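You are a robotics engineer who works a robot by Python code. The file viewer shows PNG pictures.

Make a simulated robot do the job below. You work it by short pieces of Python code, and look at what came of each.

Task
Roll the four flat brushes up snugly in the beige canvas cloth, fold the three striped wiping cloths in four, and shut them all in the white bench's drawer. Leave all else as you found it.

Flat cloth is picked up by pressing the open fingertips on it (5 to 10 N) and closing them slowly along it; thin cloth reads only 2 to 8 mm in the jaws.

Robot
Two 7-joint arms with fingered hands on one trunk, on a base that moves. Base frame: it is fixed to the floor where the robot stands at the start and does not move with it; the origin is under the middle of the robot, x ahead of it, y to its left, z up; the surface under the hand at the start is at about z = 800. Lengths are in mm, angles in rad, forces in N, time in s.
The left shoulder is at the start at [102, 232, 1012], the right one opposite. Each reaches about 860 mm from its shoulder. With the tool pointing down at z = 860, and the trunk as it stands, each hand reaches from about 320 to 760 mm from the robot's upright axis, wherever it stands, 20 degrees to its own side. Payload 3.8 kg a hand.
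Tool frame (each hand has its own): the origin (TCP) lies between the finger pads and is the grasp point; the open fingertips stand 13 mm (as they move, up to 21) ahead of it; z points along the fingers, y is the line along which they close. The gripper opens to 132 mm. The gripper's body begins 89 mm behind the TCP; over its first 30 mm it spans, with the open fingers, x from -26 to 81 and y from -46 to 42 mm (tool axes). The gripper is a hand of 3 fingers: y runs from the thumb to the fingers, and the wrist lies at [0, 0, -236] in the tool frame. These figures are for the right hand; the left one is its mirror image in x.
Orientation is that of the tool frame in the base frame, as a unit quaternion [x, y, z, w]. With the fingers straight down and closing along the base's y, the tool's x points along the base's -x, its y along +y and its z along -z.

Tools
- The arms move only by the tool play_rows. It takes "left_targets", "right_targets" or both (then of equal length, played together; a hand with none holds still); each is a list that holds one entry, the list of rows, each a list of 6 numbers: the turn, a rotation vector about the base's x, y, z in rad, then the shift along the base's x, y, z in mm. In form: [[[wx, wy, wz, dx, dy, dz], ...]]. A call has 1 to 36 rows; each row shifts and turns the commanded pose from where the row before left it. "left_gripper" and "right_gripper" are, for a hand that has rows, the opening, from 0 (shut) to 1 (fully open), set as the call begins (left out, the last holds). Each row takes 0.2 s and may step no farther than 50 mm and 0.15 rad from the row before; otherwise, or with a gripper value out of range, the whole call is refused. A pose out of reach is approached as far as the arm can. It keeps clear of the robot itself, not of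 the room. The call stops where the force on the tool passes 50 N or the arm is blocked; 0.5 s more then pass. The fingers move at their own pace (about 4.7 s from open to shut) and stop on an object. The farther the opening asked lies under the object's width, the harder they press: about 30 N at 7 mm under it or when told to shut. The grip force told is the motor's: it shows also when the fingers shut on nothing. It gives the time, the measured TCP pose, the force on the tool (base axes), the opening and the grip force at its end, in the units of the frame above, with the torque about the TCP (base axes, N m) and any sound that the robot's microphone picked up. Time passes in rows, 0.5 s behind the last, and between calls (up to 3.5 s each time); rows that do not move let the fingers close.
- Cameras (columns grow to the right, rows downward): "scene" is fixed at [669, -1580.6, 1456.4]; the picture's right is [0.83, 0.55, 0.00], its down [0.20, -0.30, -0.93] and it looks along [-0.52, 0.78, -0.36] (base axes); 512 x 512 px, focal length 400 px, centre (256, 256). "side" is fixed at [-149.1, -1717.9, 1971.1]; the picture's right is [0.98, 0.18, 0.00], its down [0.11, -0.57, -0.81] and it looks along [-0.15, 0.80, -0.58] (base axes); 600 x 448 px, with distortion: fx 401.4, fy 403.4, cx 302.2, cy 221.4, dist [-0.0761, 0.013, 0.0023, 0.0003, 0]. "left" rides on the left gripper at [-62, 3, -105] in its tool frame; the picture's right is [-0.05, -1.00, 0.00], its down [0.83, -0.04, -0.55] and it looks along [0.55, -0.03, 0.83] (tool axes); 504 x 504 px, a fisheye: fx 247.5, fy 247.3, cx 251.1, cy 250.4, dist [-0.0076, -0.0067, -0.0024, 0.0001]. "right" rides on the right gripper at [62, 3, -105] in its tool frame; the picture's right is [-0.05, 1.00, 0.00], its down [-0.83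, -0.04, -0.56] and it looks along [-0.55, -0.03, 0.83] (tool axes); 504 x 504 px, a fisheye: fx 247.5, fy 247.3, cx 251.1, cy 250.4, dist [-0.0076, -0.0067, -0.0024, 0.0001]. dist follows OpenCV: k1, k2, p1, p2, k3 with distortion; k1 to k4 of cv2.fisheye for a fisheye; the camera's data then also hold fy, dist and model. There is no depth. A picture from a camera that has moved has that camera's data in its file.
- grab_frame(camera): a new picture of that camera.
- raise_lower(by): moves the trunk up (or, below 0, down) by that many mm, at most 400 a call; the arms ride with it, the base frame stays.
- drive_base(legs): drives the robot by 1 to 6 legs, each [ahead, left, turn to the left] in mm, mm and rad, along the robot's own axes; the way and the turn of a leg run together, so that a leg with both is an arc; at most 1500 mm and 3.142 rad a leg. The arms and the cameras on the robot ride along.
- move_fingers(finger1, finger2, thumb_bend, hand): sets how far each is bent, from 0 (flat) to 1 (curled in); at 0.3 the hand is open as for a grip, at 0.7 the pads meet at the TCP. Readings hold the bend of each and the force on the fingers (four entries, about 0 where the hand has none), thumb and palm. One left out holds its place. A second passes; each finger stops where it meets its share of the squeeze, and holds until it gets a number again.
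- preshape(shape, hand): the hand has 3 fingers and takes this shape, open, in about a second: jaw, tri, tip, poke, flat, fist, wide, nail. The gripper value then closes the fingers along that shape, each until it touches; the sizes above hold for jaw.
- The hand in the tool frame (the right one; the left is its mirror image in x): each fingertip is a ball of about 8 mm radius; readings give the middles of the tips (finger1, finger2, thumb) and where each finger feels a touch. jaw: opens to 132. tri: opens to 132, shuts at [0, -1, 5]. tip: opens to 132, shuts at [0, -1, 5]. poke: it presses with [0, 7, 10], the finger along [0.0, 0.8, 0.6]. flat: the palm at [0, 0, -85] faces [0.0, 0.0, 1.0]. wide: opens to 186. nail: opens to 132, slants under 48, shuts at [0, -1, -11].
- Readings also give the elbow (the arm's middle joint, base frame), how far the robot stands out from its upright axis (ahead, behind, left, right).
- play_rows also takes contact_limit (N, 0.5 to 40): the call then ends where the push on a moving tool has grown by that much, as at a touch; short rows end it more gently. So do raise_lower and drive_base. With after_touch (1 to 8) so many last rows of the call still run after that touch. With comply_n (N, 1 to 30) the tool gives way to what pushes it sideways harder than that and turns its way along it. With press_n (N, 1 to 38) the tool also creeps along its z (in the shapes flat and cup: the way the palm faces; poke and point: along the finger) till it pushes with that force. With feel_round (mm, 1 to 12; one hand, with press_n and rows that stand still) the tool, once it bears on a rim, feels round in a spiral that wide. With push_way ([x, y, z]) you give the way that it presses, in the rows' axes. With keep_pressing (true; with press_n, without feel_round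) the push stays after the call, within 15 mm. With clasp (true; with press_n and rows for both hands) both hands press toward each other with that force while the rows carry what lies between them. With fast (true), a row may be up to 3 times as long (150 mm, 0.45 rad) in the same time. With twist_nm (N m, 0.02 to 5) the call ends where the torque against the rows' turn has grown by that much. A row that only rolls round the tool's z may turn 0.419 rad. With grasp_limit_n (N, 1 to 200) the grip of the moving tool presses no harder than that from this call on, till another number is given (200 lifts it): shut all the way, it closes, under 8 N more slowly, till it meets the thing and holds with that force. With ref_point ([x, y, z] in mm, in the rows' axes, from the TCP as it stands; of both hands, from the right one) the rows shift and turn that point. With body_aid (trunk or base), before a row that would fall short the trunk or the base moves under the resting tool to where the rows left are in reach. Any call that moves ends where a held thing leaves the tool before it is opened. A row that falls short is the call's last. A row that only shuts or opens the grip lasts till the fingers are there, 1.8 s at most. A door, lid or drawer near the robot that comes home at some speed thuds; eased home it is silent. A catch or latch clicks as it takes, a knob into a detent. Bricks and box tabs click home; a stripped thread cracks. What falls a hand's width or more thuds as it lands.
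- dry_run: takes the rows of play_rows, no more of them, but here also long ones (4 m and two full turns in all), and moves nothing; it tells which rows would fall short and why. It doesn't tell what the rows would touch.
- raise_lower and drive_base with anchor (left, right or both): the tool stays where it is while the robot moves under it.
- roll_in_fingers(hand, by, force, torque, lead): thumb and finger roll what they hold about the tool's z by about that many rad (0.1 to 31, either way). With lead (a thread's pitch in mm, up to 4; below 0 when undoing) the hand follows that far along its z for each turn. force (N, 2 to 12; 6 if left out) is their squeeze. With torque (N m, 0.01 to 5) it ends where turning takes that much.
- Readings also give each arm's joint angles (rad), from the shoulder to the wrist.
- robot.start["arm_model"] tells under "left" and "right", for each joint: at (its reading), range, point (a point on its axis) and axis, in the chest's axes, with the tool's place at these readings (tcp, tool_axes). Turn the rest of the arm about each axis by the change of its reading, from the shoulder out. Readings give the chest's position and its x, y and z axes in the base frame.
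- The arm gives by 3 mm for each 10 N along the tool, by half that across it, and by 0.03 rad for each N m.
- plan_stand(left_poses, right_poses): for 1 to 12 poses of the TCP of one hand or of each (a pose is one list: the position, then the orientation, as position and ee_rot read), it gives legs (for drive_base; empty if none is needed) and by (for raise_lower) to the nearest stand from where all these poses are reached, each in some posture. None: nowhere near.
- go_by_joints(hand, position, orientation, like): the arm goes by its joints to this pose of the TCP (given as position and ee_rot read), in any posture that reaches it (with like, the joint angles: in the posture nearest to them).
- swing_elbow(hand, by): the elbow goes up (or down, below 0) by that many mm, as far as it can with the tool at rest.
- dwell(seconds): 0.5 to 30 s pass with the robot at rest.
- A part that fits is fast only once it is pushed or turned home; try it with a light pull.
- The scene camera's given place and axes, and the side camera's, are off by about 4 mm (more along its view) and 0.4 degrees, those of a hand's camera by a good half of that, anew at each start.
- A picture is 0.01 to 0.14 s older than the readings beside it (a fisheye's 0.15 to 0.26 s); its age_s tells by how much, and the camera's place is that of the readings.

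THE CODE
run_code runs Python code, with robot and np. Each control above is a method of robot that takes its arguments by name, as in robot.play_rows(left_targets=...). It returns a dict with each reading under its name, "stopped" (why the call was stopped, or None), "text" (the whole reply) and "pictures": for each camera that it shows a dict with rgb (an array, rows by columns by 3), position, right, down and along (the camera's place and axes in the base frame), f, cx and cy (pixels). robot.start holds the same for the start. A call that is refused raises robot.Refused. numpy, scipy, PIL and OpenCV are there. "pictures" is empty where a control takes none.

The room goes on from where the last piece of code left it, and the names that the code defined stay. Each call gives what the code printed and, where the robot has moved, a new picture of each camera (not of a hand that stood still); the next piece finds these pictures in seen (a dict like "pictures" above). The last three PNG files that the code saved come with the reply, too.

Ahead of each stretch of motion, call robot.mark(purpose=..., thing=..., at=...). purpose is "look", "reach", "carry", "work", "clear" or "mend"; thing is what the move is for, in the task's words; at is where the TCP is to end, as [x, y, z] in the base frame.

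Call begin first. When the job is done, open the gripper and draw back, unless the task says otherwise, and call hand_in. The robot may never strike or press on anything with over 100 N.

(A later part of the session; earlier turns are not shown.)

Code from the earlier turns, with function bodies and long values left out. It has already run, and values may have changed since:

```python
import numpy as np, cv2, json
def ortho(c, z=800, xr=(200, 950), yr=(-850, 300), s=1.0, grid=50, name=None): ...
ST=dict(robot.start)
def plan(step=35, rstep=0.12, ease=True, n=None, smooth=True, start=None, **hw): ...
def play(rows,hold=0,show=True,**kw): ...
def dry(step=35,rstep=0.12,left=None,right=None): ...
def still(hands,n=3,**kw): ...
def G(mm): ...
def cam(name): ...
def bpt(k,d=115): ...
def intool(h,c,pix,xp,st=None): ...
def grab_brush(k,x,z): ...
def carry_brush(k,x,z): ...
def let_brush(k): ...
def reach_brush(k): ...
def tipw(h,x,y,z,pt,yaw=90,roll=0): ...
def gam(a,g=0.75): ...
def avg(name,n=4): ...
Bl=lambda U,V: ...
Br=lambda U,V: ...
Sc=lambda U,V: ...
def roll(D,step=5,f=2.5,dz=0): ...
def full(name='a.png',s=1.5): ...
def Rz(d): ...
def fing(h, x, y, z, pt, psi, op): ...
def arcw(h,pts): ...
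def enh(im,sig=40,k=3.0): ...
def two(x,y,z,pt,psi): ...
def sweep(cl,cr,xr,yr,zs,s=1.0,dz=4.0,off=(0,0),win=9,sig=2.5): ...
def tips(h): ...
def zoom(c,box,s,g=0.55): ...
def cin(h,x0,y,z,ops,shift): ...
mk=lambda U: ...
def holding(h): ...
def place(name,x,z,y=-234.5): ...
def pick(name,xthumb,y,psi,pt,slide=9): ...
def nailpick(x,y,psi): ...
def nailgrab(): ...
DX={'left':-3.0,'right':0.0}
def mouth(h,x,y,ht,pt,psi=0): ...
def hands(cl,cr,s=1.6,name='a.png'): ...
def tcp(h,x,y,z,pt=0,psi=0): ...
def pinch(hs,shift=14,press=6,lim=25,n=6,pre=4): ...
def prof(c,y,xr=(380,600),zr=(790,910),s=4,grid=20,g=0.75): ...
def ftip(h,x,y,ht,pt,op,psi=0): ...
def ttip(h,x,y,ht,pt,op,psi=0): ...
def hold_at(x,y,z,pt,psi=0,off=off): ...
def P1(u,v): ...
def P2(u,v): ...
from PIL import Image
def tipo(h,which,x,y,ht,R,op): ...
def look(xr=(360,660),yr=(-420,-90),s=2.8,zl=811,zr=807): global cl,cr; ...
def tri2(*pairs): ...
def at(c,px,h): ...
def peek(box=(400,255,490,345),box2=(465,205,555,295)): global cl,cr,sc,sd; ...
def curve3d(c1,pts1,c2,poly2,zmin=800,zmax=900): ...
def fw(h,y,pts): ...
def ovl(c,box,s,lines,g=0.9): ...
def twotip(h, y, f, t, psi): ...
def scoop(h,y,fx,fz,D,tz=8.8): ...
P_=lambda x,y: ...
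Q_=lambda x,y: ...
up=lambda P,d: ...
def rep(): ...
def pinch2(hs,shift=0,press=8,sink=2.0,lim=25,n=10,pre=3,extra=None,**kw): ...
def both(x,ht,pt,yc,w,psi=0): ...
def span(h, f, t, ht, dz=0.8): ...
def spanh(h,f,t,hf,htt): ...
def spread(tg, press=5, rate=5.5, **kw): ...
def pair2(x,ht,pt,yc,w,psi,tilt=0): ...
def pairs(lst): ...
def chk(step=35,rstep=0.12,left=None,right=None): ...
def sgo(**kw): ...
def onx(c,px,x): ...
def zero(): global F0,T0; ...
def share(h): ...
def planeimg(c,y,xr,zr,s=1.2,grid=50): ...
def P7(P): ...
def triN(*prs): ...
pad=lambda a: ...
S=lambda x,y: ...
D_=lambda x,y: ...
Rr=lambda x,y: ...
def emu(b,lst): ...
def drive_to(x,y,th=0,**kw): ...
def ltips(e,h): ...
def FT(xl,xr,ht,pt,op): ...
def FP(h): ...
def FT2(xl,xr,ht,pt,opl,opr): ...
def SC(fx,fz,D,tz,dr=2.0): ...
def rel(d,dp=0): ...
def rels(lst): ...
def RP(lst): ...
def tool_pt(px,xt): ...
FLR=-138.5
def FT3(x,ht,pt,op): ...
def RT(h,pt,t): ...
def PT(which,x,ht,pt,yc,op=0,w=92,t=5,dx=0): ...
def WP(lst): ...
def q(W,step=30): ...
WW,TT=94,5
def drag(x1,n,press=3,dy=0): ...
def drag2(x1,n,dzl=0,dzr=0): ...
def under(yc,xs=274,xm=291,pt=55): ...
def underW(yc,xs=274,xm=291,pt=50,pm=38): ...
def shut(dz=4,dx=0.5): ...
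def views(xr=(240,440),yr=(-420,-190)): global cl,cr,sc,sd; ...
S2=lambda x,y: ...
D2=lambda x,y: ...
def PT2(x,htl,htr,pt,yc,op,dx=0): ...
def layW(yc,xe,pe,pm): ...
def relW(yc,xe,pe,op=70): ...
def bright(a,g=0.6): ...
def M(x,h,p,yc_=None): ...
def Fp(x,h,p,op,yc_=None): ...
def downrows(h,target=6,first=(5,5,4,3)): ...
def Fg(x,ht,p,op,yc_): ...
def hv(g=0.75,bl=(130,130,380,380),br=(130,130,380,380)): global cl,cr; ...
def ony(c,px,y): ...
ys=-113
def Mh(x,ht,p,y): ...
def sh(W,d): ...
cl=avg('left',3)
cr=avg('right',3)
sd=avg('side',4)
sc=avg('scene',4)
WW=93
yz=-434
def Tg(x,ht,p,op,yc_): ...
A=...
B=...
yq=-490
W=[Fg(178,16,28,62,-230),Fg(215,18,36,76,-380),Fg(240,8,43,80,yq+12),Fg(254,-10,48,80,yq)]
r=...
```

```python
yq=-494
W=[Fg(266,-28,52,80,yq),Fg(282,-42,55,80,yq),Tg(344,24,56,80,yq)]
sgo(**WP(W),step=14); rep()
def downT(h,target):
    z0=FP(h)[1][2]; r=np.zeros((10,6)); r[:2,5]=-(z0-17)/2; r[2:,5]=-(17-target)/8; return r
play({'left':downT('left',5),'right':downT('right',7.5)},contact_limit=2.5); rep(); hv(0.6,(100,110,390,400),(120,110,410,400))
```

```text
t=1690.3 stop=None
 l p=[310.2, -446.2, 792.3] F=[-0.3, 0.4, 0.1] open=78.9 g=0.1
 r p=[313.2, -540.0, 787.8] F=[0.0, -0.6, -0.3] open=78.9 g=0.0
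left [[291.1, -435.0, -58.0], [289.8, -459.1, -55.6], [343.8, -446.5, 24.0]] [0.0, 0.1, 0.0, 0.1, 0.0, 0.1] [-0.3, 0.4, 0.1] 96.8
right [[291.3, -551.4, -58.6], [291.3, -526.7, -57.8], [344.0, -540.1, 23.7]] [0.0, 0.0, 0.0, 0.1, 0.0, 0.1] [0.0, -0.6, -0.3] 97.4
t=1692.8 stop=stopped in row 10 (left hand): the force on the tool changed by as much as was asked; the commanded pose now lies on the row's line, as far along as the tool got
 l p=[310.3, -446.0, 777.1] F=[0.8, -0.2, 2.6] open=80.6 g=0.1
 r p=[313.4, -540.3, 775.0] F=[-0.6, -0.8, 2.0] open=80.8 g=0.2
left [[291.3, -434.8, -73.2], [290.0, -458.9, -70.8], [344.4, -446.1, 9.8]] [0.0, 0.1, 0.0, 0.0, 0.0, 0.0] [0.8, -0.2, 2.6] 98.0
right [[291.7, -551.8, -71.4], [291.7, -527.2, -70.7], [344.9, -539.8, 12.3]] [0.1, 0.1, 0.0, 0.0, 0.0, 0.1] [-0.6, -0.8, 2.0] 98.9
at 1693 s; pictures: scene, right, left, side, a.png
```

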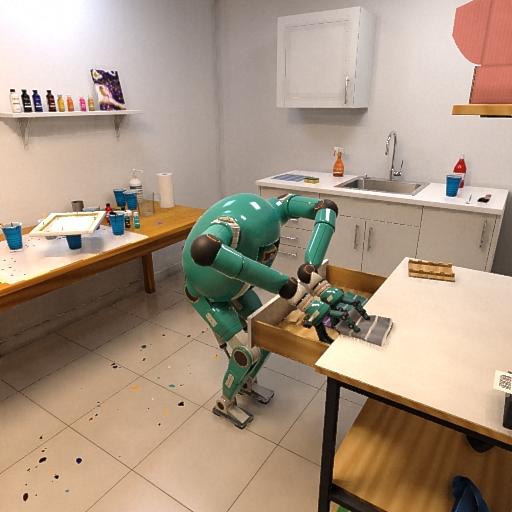

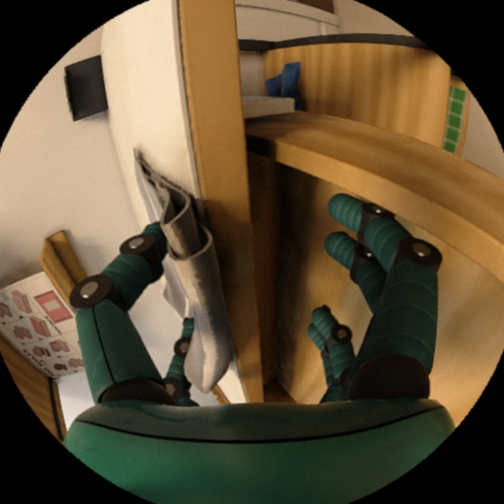

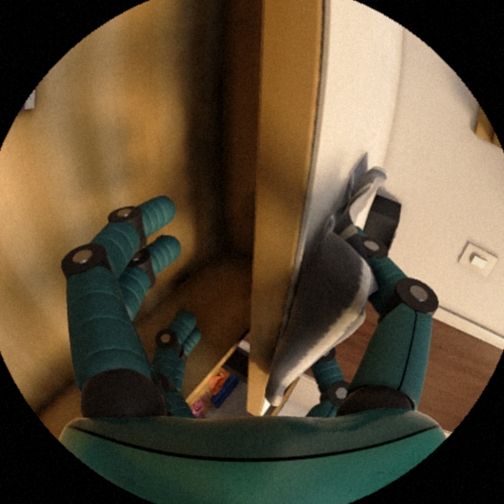

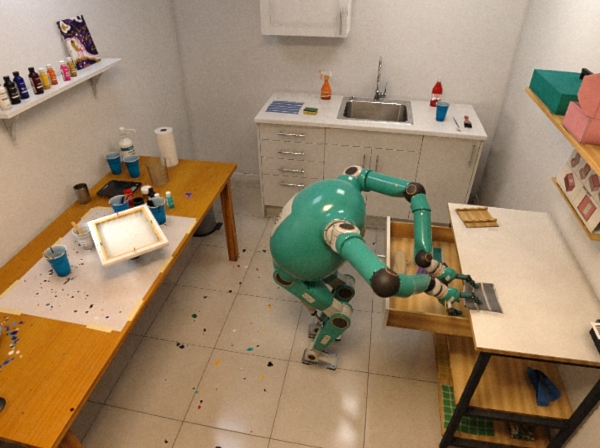

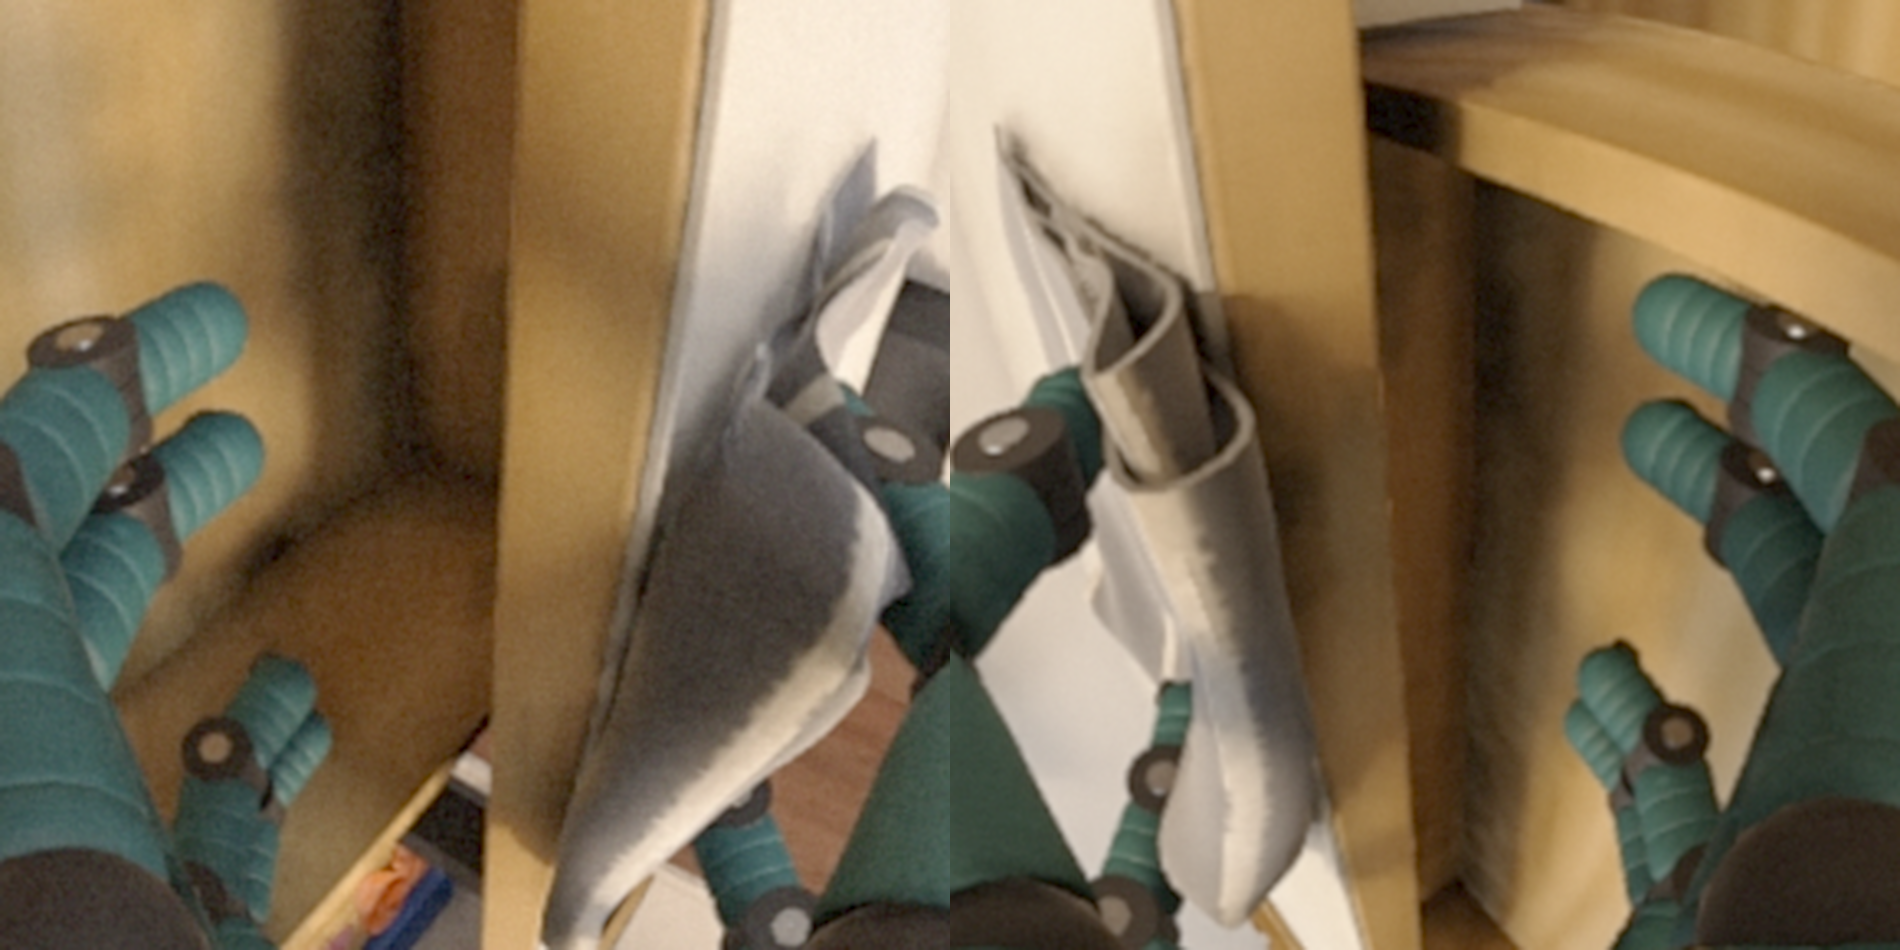

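```python
robot.mark(purpose='carry',thing='grey striped wiping cloth',at=[292,-540,774])
w=np.array([.5,1,1,1,1,.7,.35]); w/=w.sum()
rl=np.zeros((7,6)); rl[:,3]=-25*w; rl[:2,5]=-0.4; rr=np.zeros((7,6)); rr[:,3]=-21*w; rr[:2,5]=-0.4
play({'left':rl,'right':rr}); rep(); hv(0.6,(100,110,390,400),(120,110,410,400))
sd=avg('side',3); sc=avg('scene',3)
Image.fromarray(np.hstack([zoom(sc,(315,295,400,355),12,0.7),zoom(sd,(440,265,510,325),12,0.7)])).save('b.png')
```

```text
t=1694.6 stop=None
 l p=[286.3, -446.4, 777.2] F=[1.2, 0.3, 3.8] open=80.1 g=0.0
 r p=[292.5, -540.4, 774.6] F=[0.8, -0.8, 2.9] open=80.1 g=0.2
left [[267.4, -435.2, -73.2], [266.1, -459.3, -70.8], [320.3, -446.5, 10.1]] [0.1, 0.0, 0.1, 0.0, 0.0, 0.0] [1.2, 0.3, 3.8] 98.0
right [[270.8, -551.8, -71.9], [270.8, -527.2, -71.1], [322.5, -540.0, 11.0]] [0.0, 0.1, 0.0, 0.1, 0.0, 0.0] [0.8, -0.8, 2.9] 97.3
at 1695 s; pictures: scene, right, left, side, a.png, b.png
```

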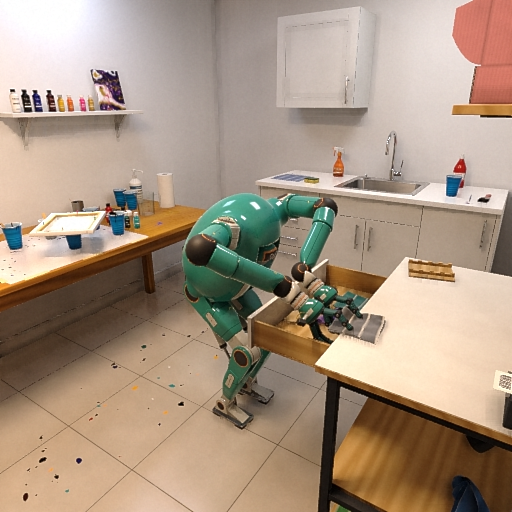

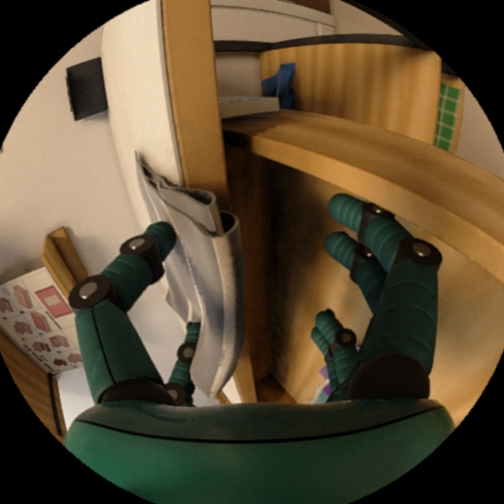

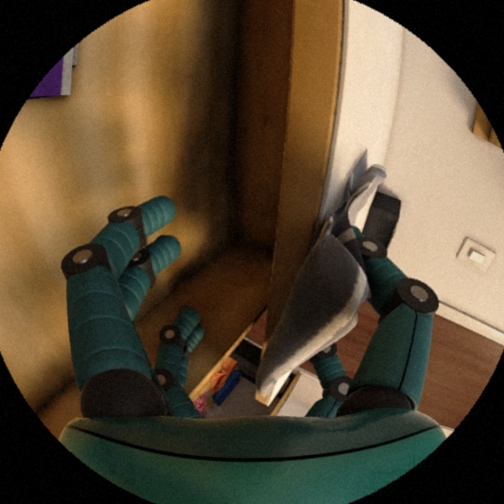

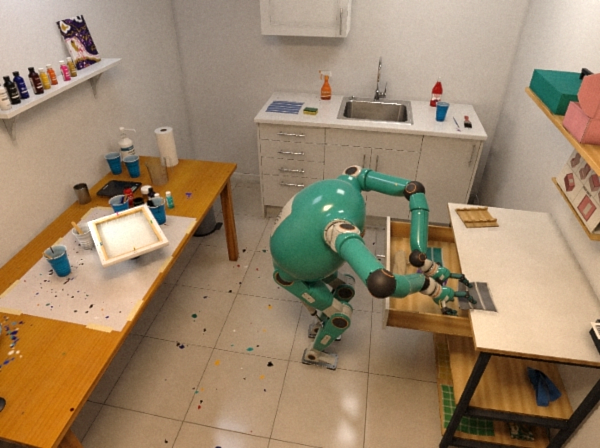

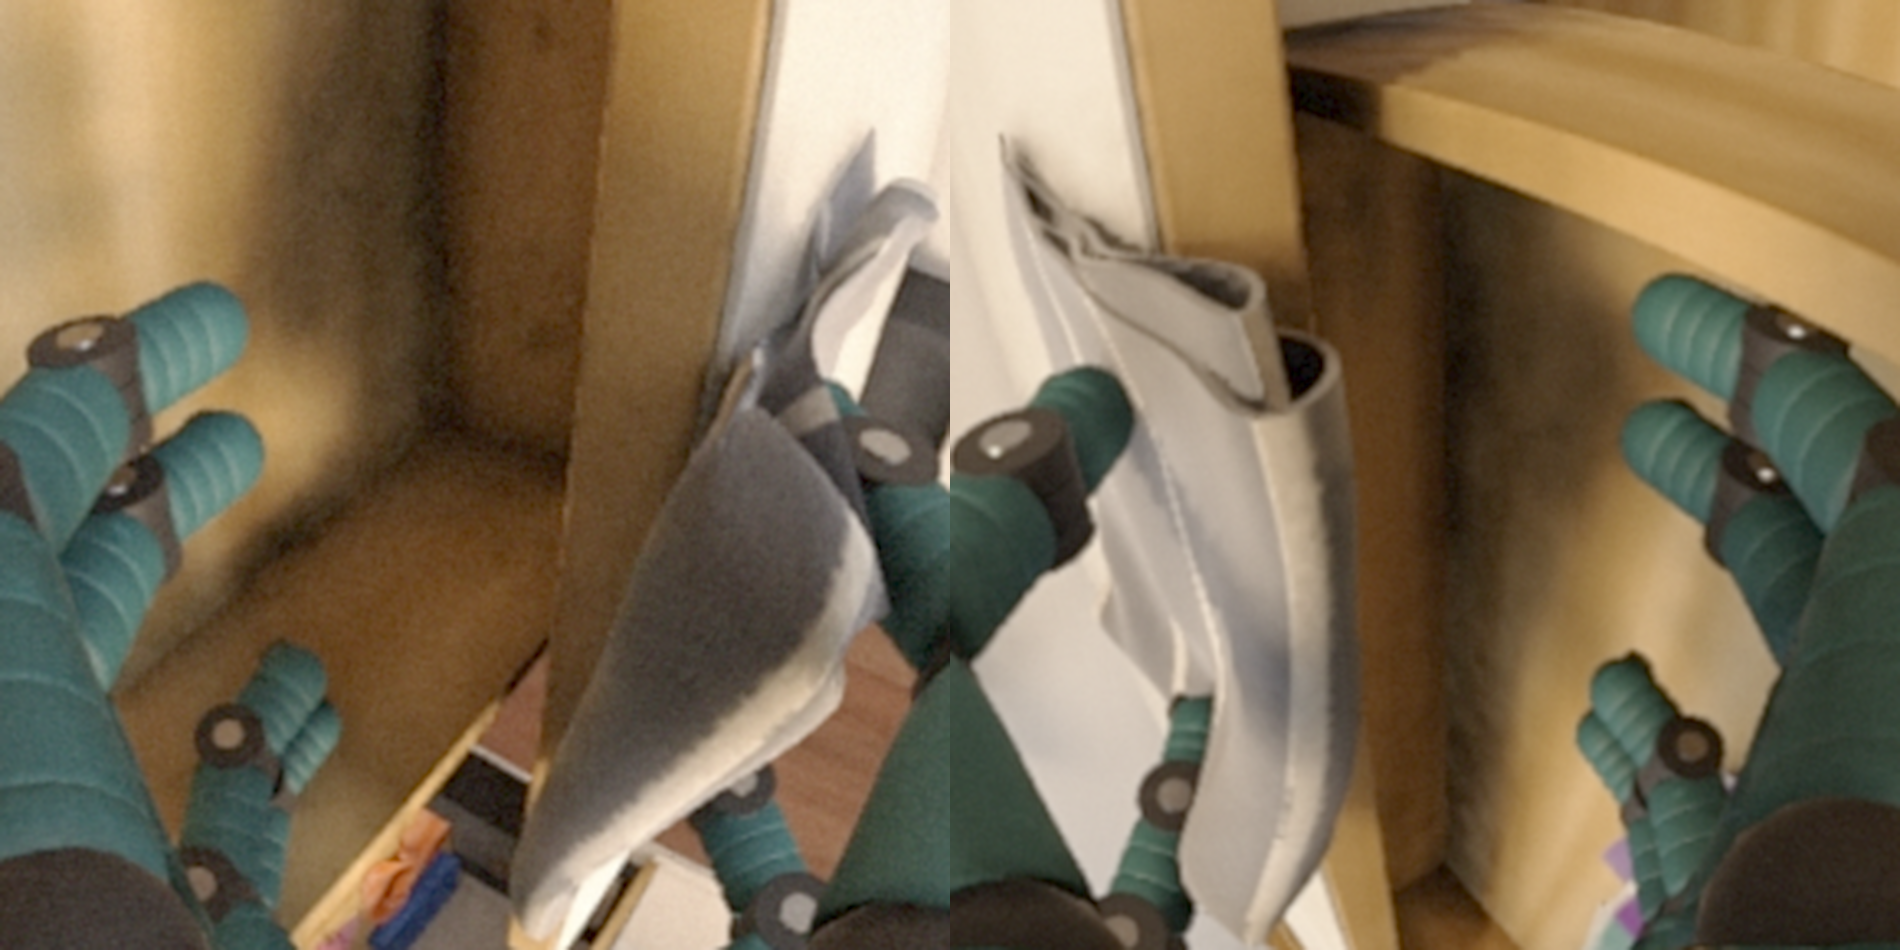

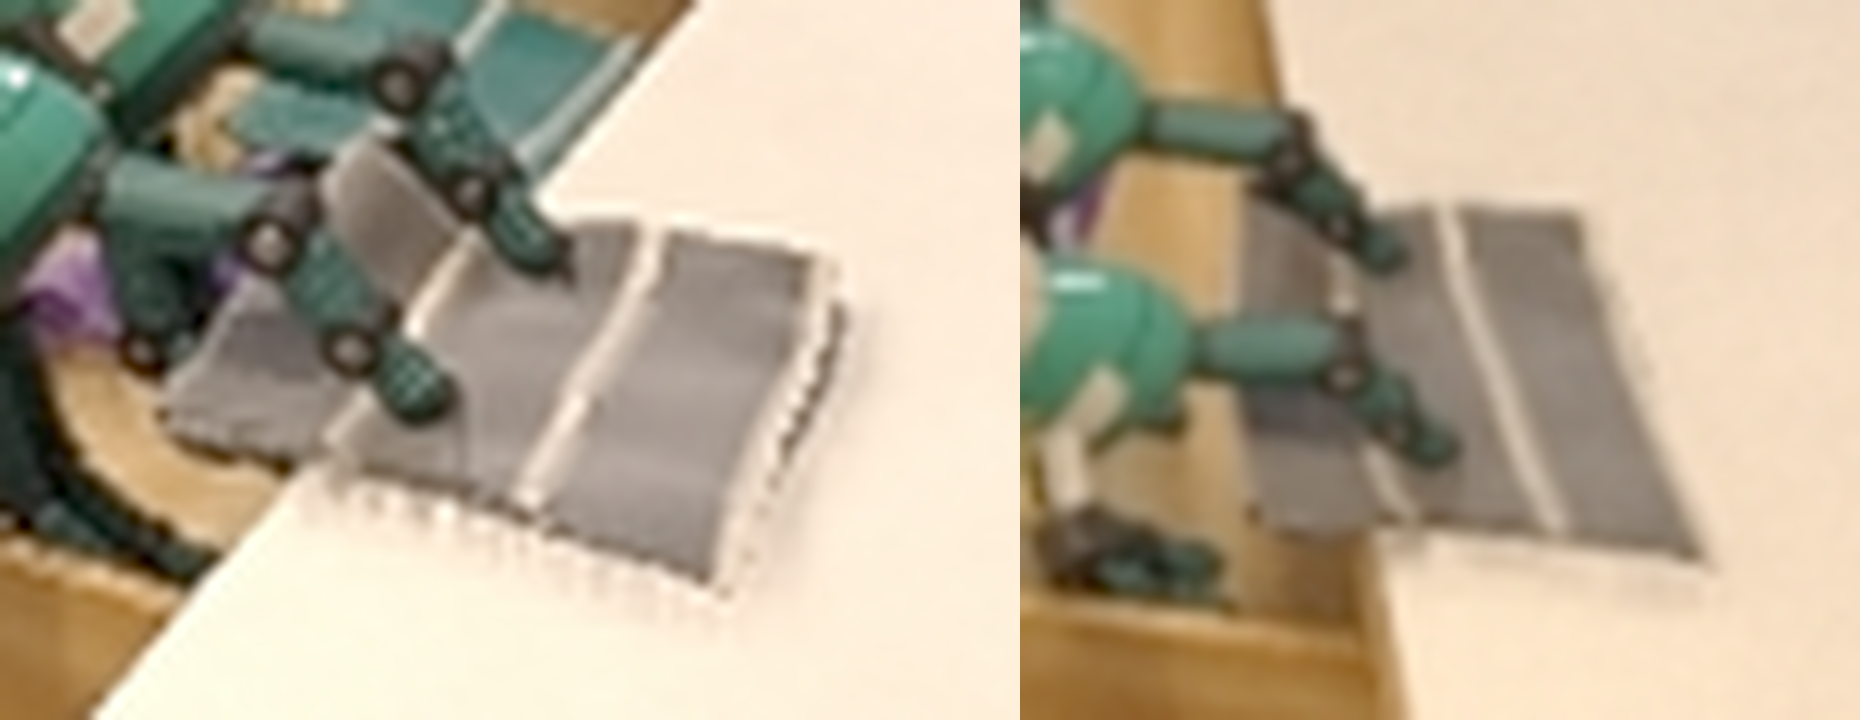

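```python
robot.mark(purpose='reach',thing='grey striped wiping cloth',at=[296,-540,819])
sgo(**WP([Fg(276,-58,56,80,yq),Fg(289,-36,55,80,yq)]),step=12); rep()
sgo(**WP([Fg(290,-7,55,38,yq)]),n=7,ease=False,left_gripper=G(38),right_gripper=G(38)); rep()
hv(0.6)
```

```text
t=1696.2 stop=None
 l p=[308.7, -447.2, 812.0] F=[0.0, 0.6, 0.6] open=79.7 g=0.1
 r p=[312.5, -541.5, 808.7] F=[0.0, -0.6, -0.4] open=79.7 g=0.0
left [[288.6, -436.2, -37.8], [287.6, -460.3, -35.4], [342.1, -447.5, 43.3]] [0.0, 0.0, 0.0, 0.1, 0.0, 0.0] [0.0, 0.6, 0.6] 96.5
right [[289.6, -553.2, -37.1], [289.7, -528.5, -36.5], [342.7, -541.0, 43.3]] [0.0, 0.0, 0.0, 0.1, 0.0, 0.0] [0.0, -0.6, -0.4] 96.0
t=1698.0 stop=None
 l p=[298.6, -447.1, 824.9] F=[0.2, 0.1, 0.6] open=36.2 g=0.1
 r p=[301.4, -540.5, 821.3] F=[0.1, -0.7, -0.4] open=37.1 g=0.1
left [[291.9, -436.3, -6.0], [289.4, -459.1, -4.8], [320.5, -447.6, 38.0]] [0.0, 0.0, 0.0, 0.1, 0.1, 0.0] [0.2, 0.1, 0.6] 52.7
right [[290.7, -551.6, -7.7], [289.2, -527.7, -5.1], [320.7, -540.3, 38.8]] [0.1, 0.0, 0.1, 0.0, 0.1, 0.0] [0.1, -0.7, -0.4] 54.6
at 1698 s; pictures: scene, right, left, side, a.png
```

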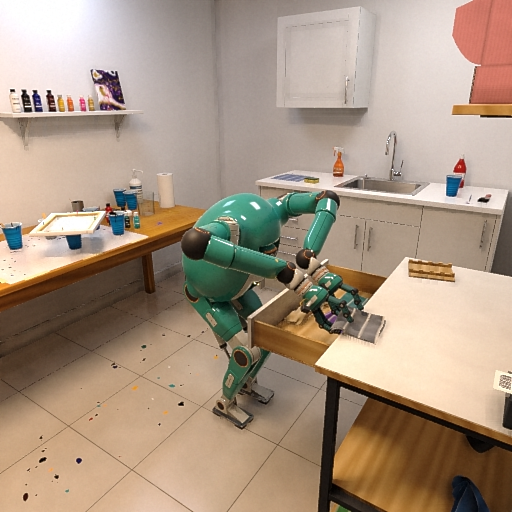

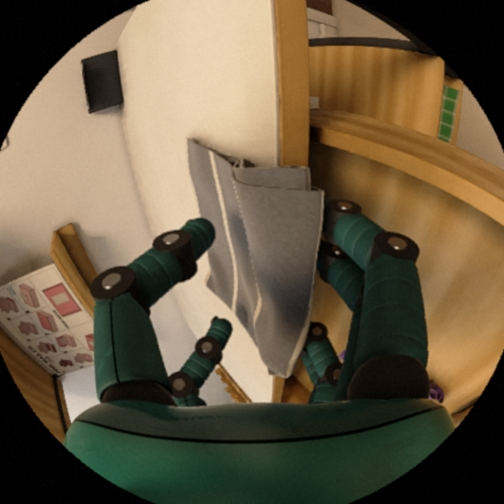

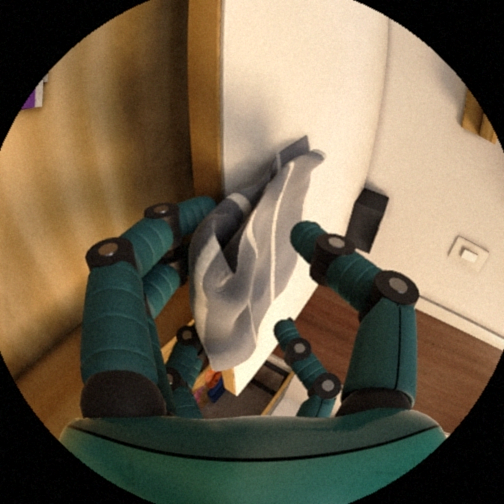

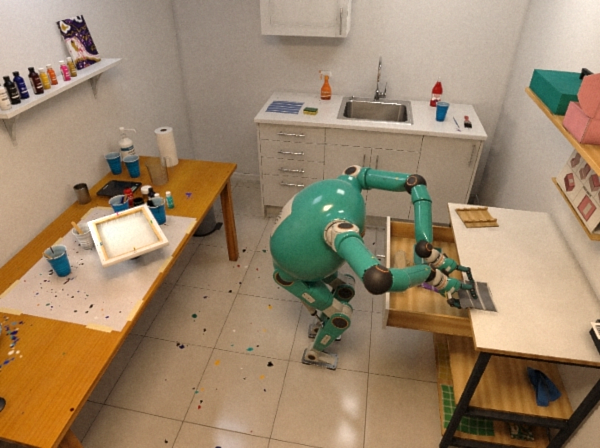

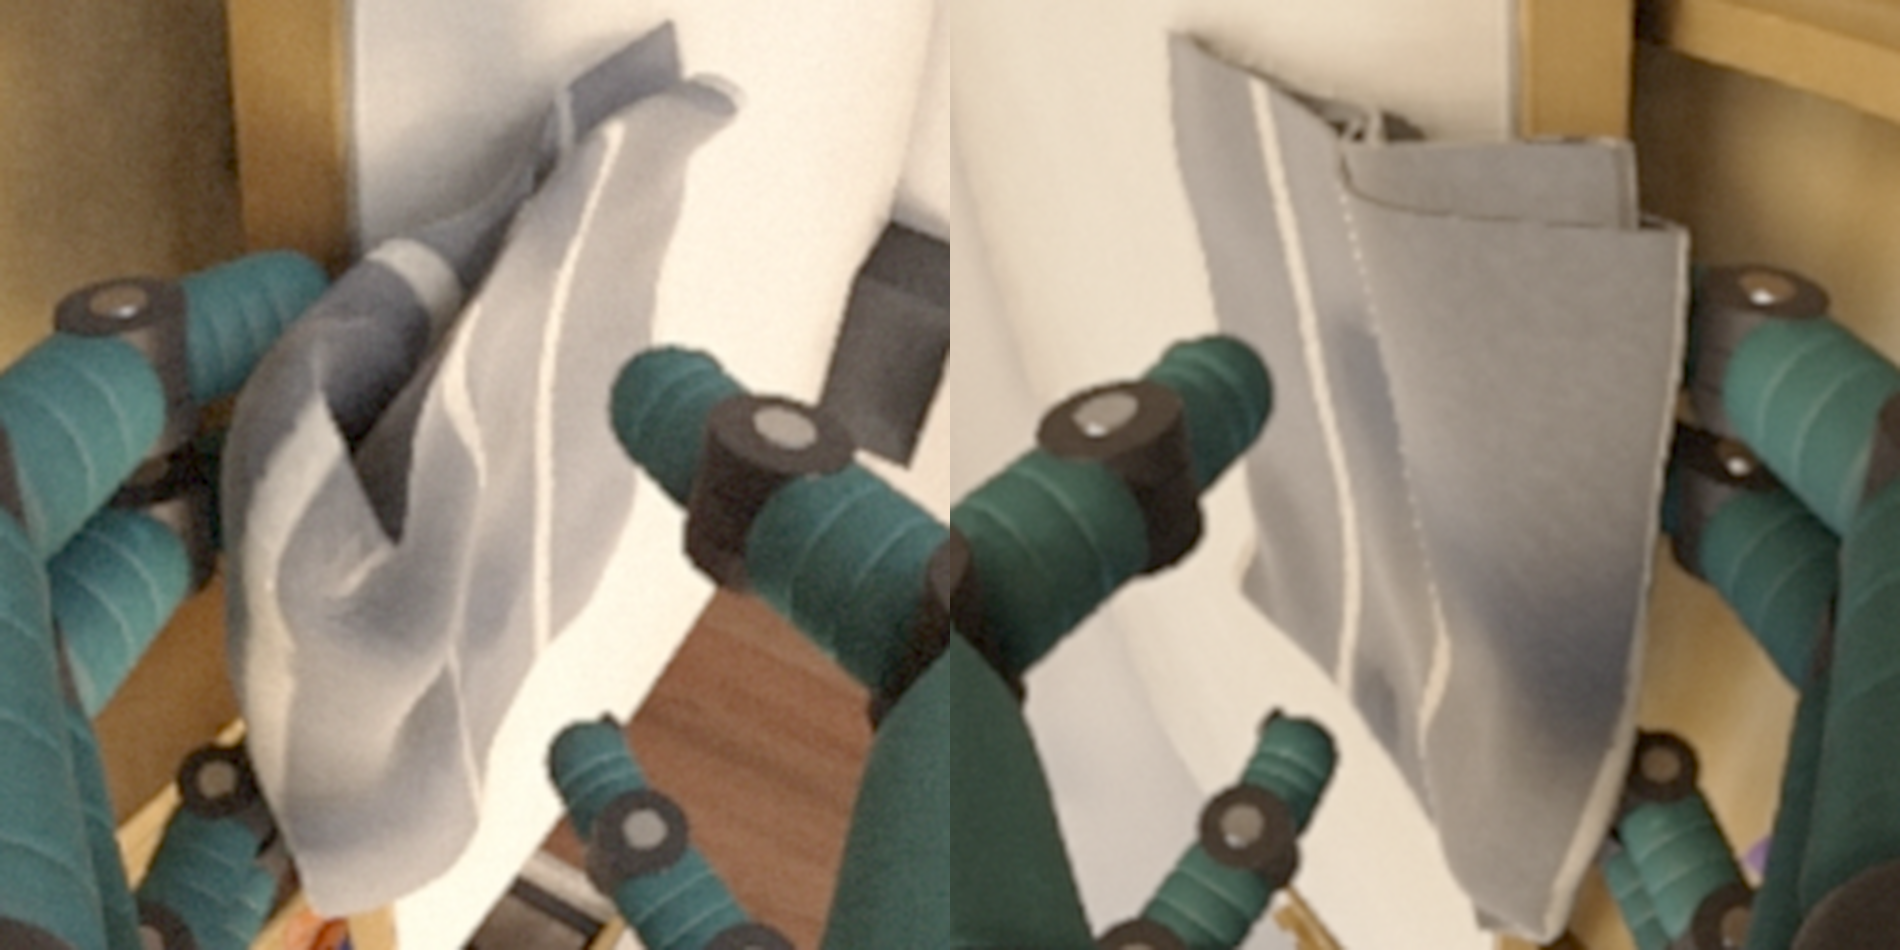

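```python
r=np.zeros((11,6)); r[:6,3]=-7/6; r[:6,5]=-3/6; r[:3,4]=-5/3
rl=r.copy(); rl[:3,4]=-6/3
play({'left':rl,'right':r},left_gripper=0,right_gripper=0,grasp_limit_n=25); rep(); hv(0.6)
```

```text
t=1700.7 stop=None
 l p=[291.9, -453.2, 821.4] F=[0.2, -0.3, 0.7] open=0.0 g=24.8
 r p=[294.3, -545.2, 817.7] F=[0.4, 0.2, -0.1] open=0.0 g=25.3
left [[297.8, -442.0, 4.4], [295.1, -466.4, 7.3], [305.5, -454.2, 19.0]] [0.0, 0.0, 0.1, 0.0, 0.0, 0.0] [0.2, -0.3, 0.7] 15.9
right [[295.5, -556.6, 5.7], [294.6, -532.4, 8.1], [303.9, -545.0, 22.2]] [0.1, 0.0, 0.0, 0.0, 0.0, 0.0] [0.4, 0.2, -0.1] 17.6
at 1701 s; pictures: scene, right, left, side, a.png
```

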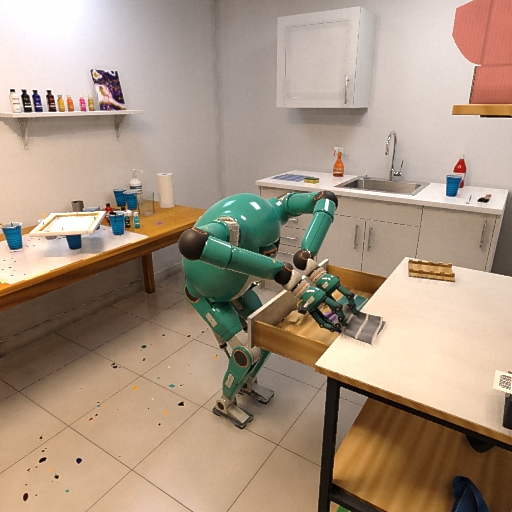

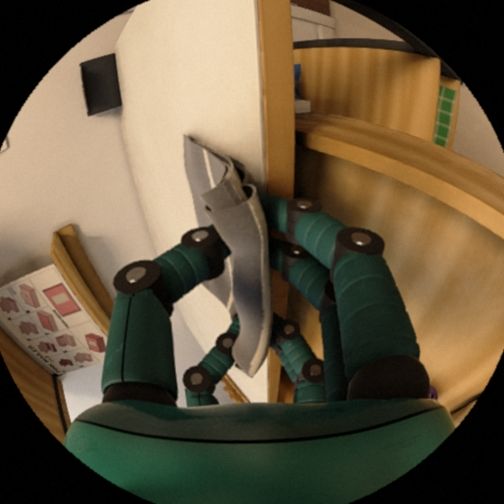

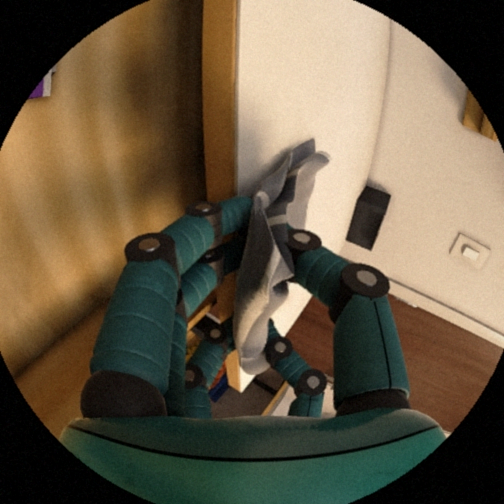

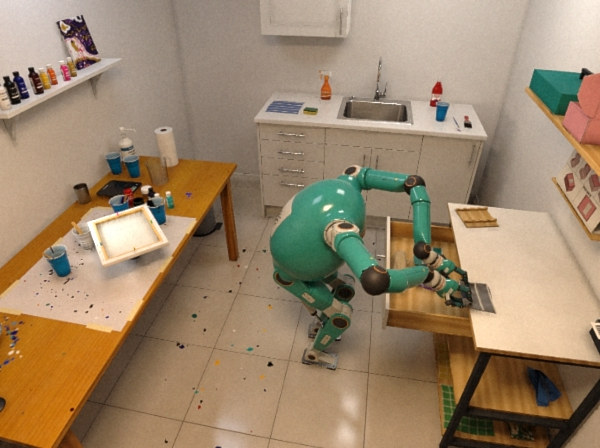

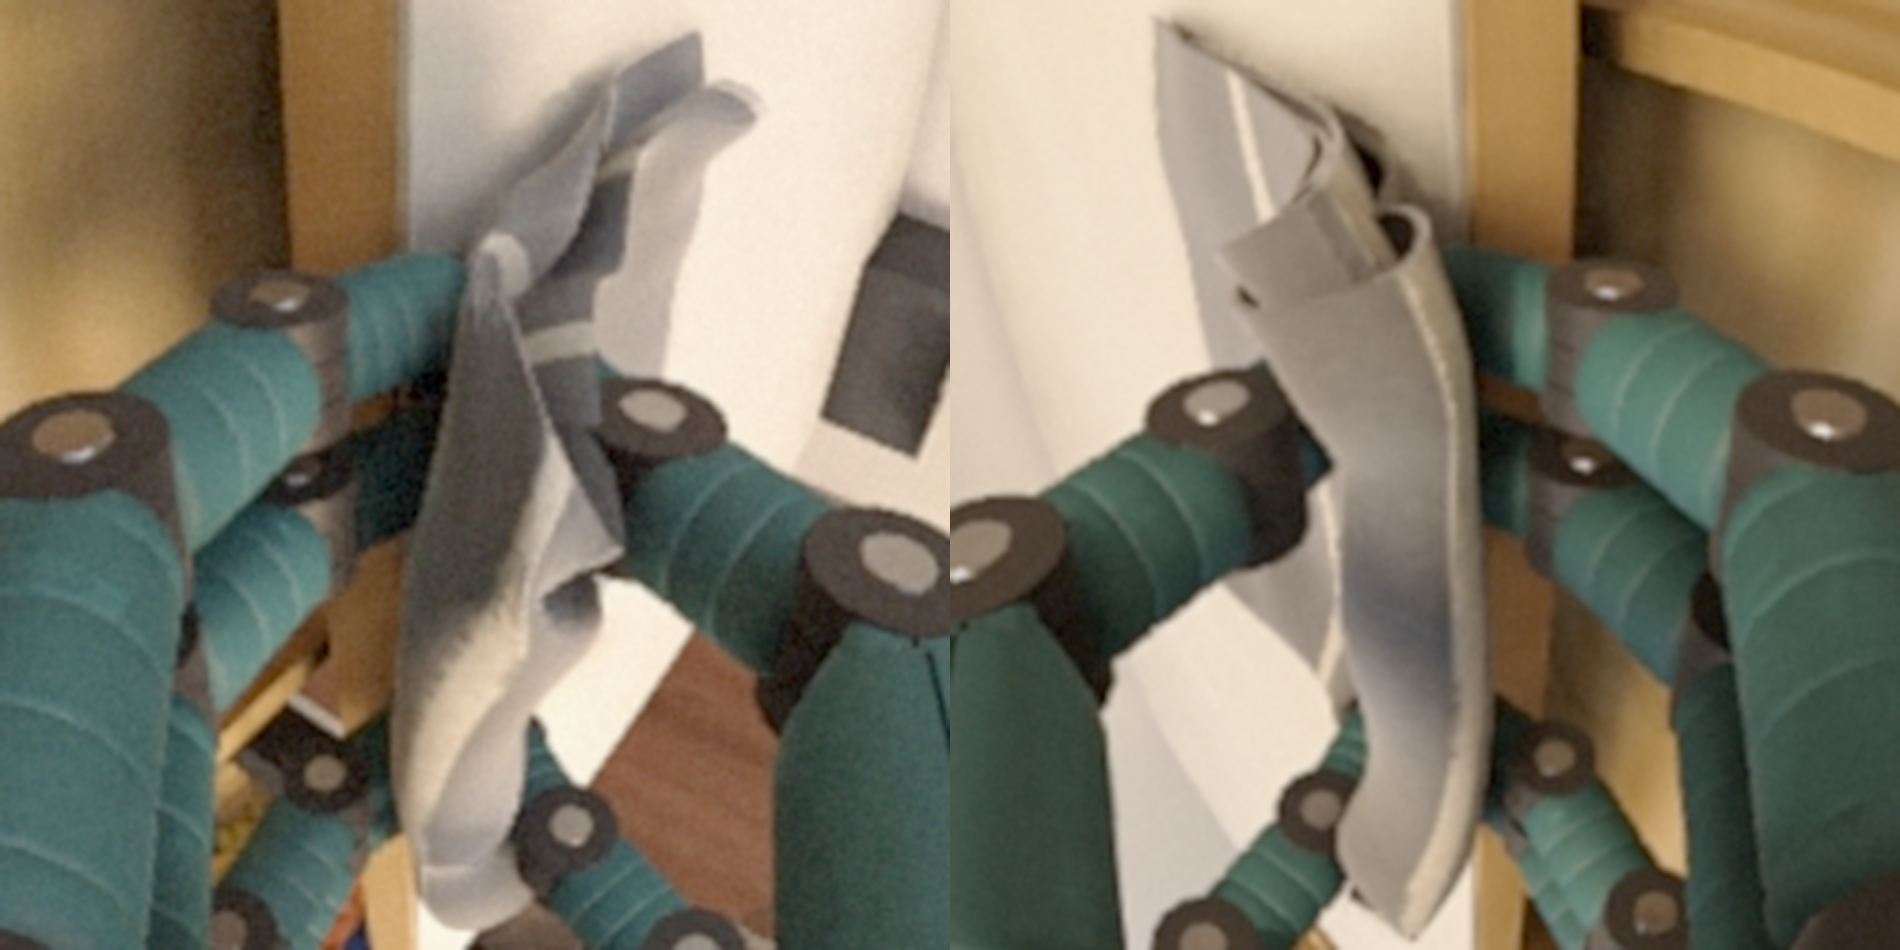

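```python
WW=91.5; yq=-499
def YW(w,psi,c):
    Q=Rz(psi); c=np.array([c[0],c[1],0.]); o={}
    for h,(p,R) in w.items():
        d=np.array([DX[h],0,0]); o[h]=(c+d+Q@(p-c-d),Q@R)
    return o
print(Rz(10)@np.array([1,0,0.]))
def MY(x,ht,p,y,psi): return YW(Mh(x,ht,p,y),psi,(x,y))
def ly(x): return -439-(x-164)*np.tan(np.radians(10))
def FY(x,h,p,op): return YW(Fp(x,h,p,op,ly(x)),-10,(x,ly(x)))
W1=[Mh(295,40,47,yq),Mh(284,72,39,yq+3)]
W2=[MY(250,86,36,-486,-4),MY(222,74,35,-473,-8),MY(236,36,39,-464,-10),MY(262,4,42,-459,-10),MY(274,-10,44,-458,-10)]
W3=[MY(x,FLR+h,p,ly(x),-10) for x,h,p in ((273,95,44),(241,90,39),(204,74,35),(177,49,34),(165,21,34))]
W4=[FY(145,16,30,24),FY(125,17,25,50),FY(113,22,22,50),FY(108,40,20,50),FY(135,135,23,50)]
r=q(W1+W2,20); r2=q(W1+W2+W3+W4,30); print(r,r2)
assert r[0]
robot.mark(purpose='carry',thing='grey striped wiping cloth',at=W3[-1]['right'][0].round().tolist())
sgo(**WP(W1),step=14); rep(); hv(0.6,(130,90,380,340),(130,90,380,340))
sd=avg('side',3); sc=avg('scene',3)
Image.fromarray(np.hstack([zoom(sc,(305,270,400,350),10,0.7),zoom(sd,(430,245,510,325),10,0.7)])).save('b.png')
```

```text
[0.98480775 0.17364818 0.        ]
(True, '') (True, '')
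t=1702.6 stop=None
 l p=[277.6, -450.2, 882.5] F=[0.2, -0.7, 0.9] open=0.0 g=24.8
 r p=[280.9, -542.1, 878.7] F=[0.4, 0.2, -0.3] open=0.0 g=25.1
left [[279.4, -438.8, 64.5], [278.7, -463.3, 68.5], [291.9, -451.2, 77.0]] [0.0, 0.1, 0.0, 0.1, 0.0, 0.0] [0.2, -0.7, 0.9] 16.6
right [[279.2, -553.7, 65.7], [279.5, -529.3, 69.1], [292.1, -542.0, 80.4]] [0.1, 0.1, 0.1, 0.0, 0.0, 0.0] [0.4, 0.2, -0.3] 18.1
at 1703 s; pictures: scene, right, left, side, a.png, b.png
```

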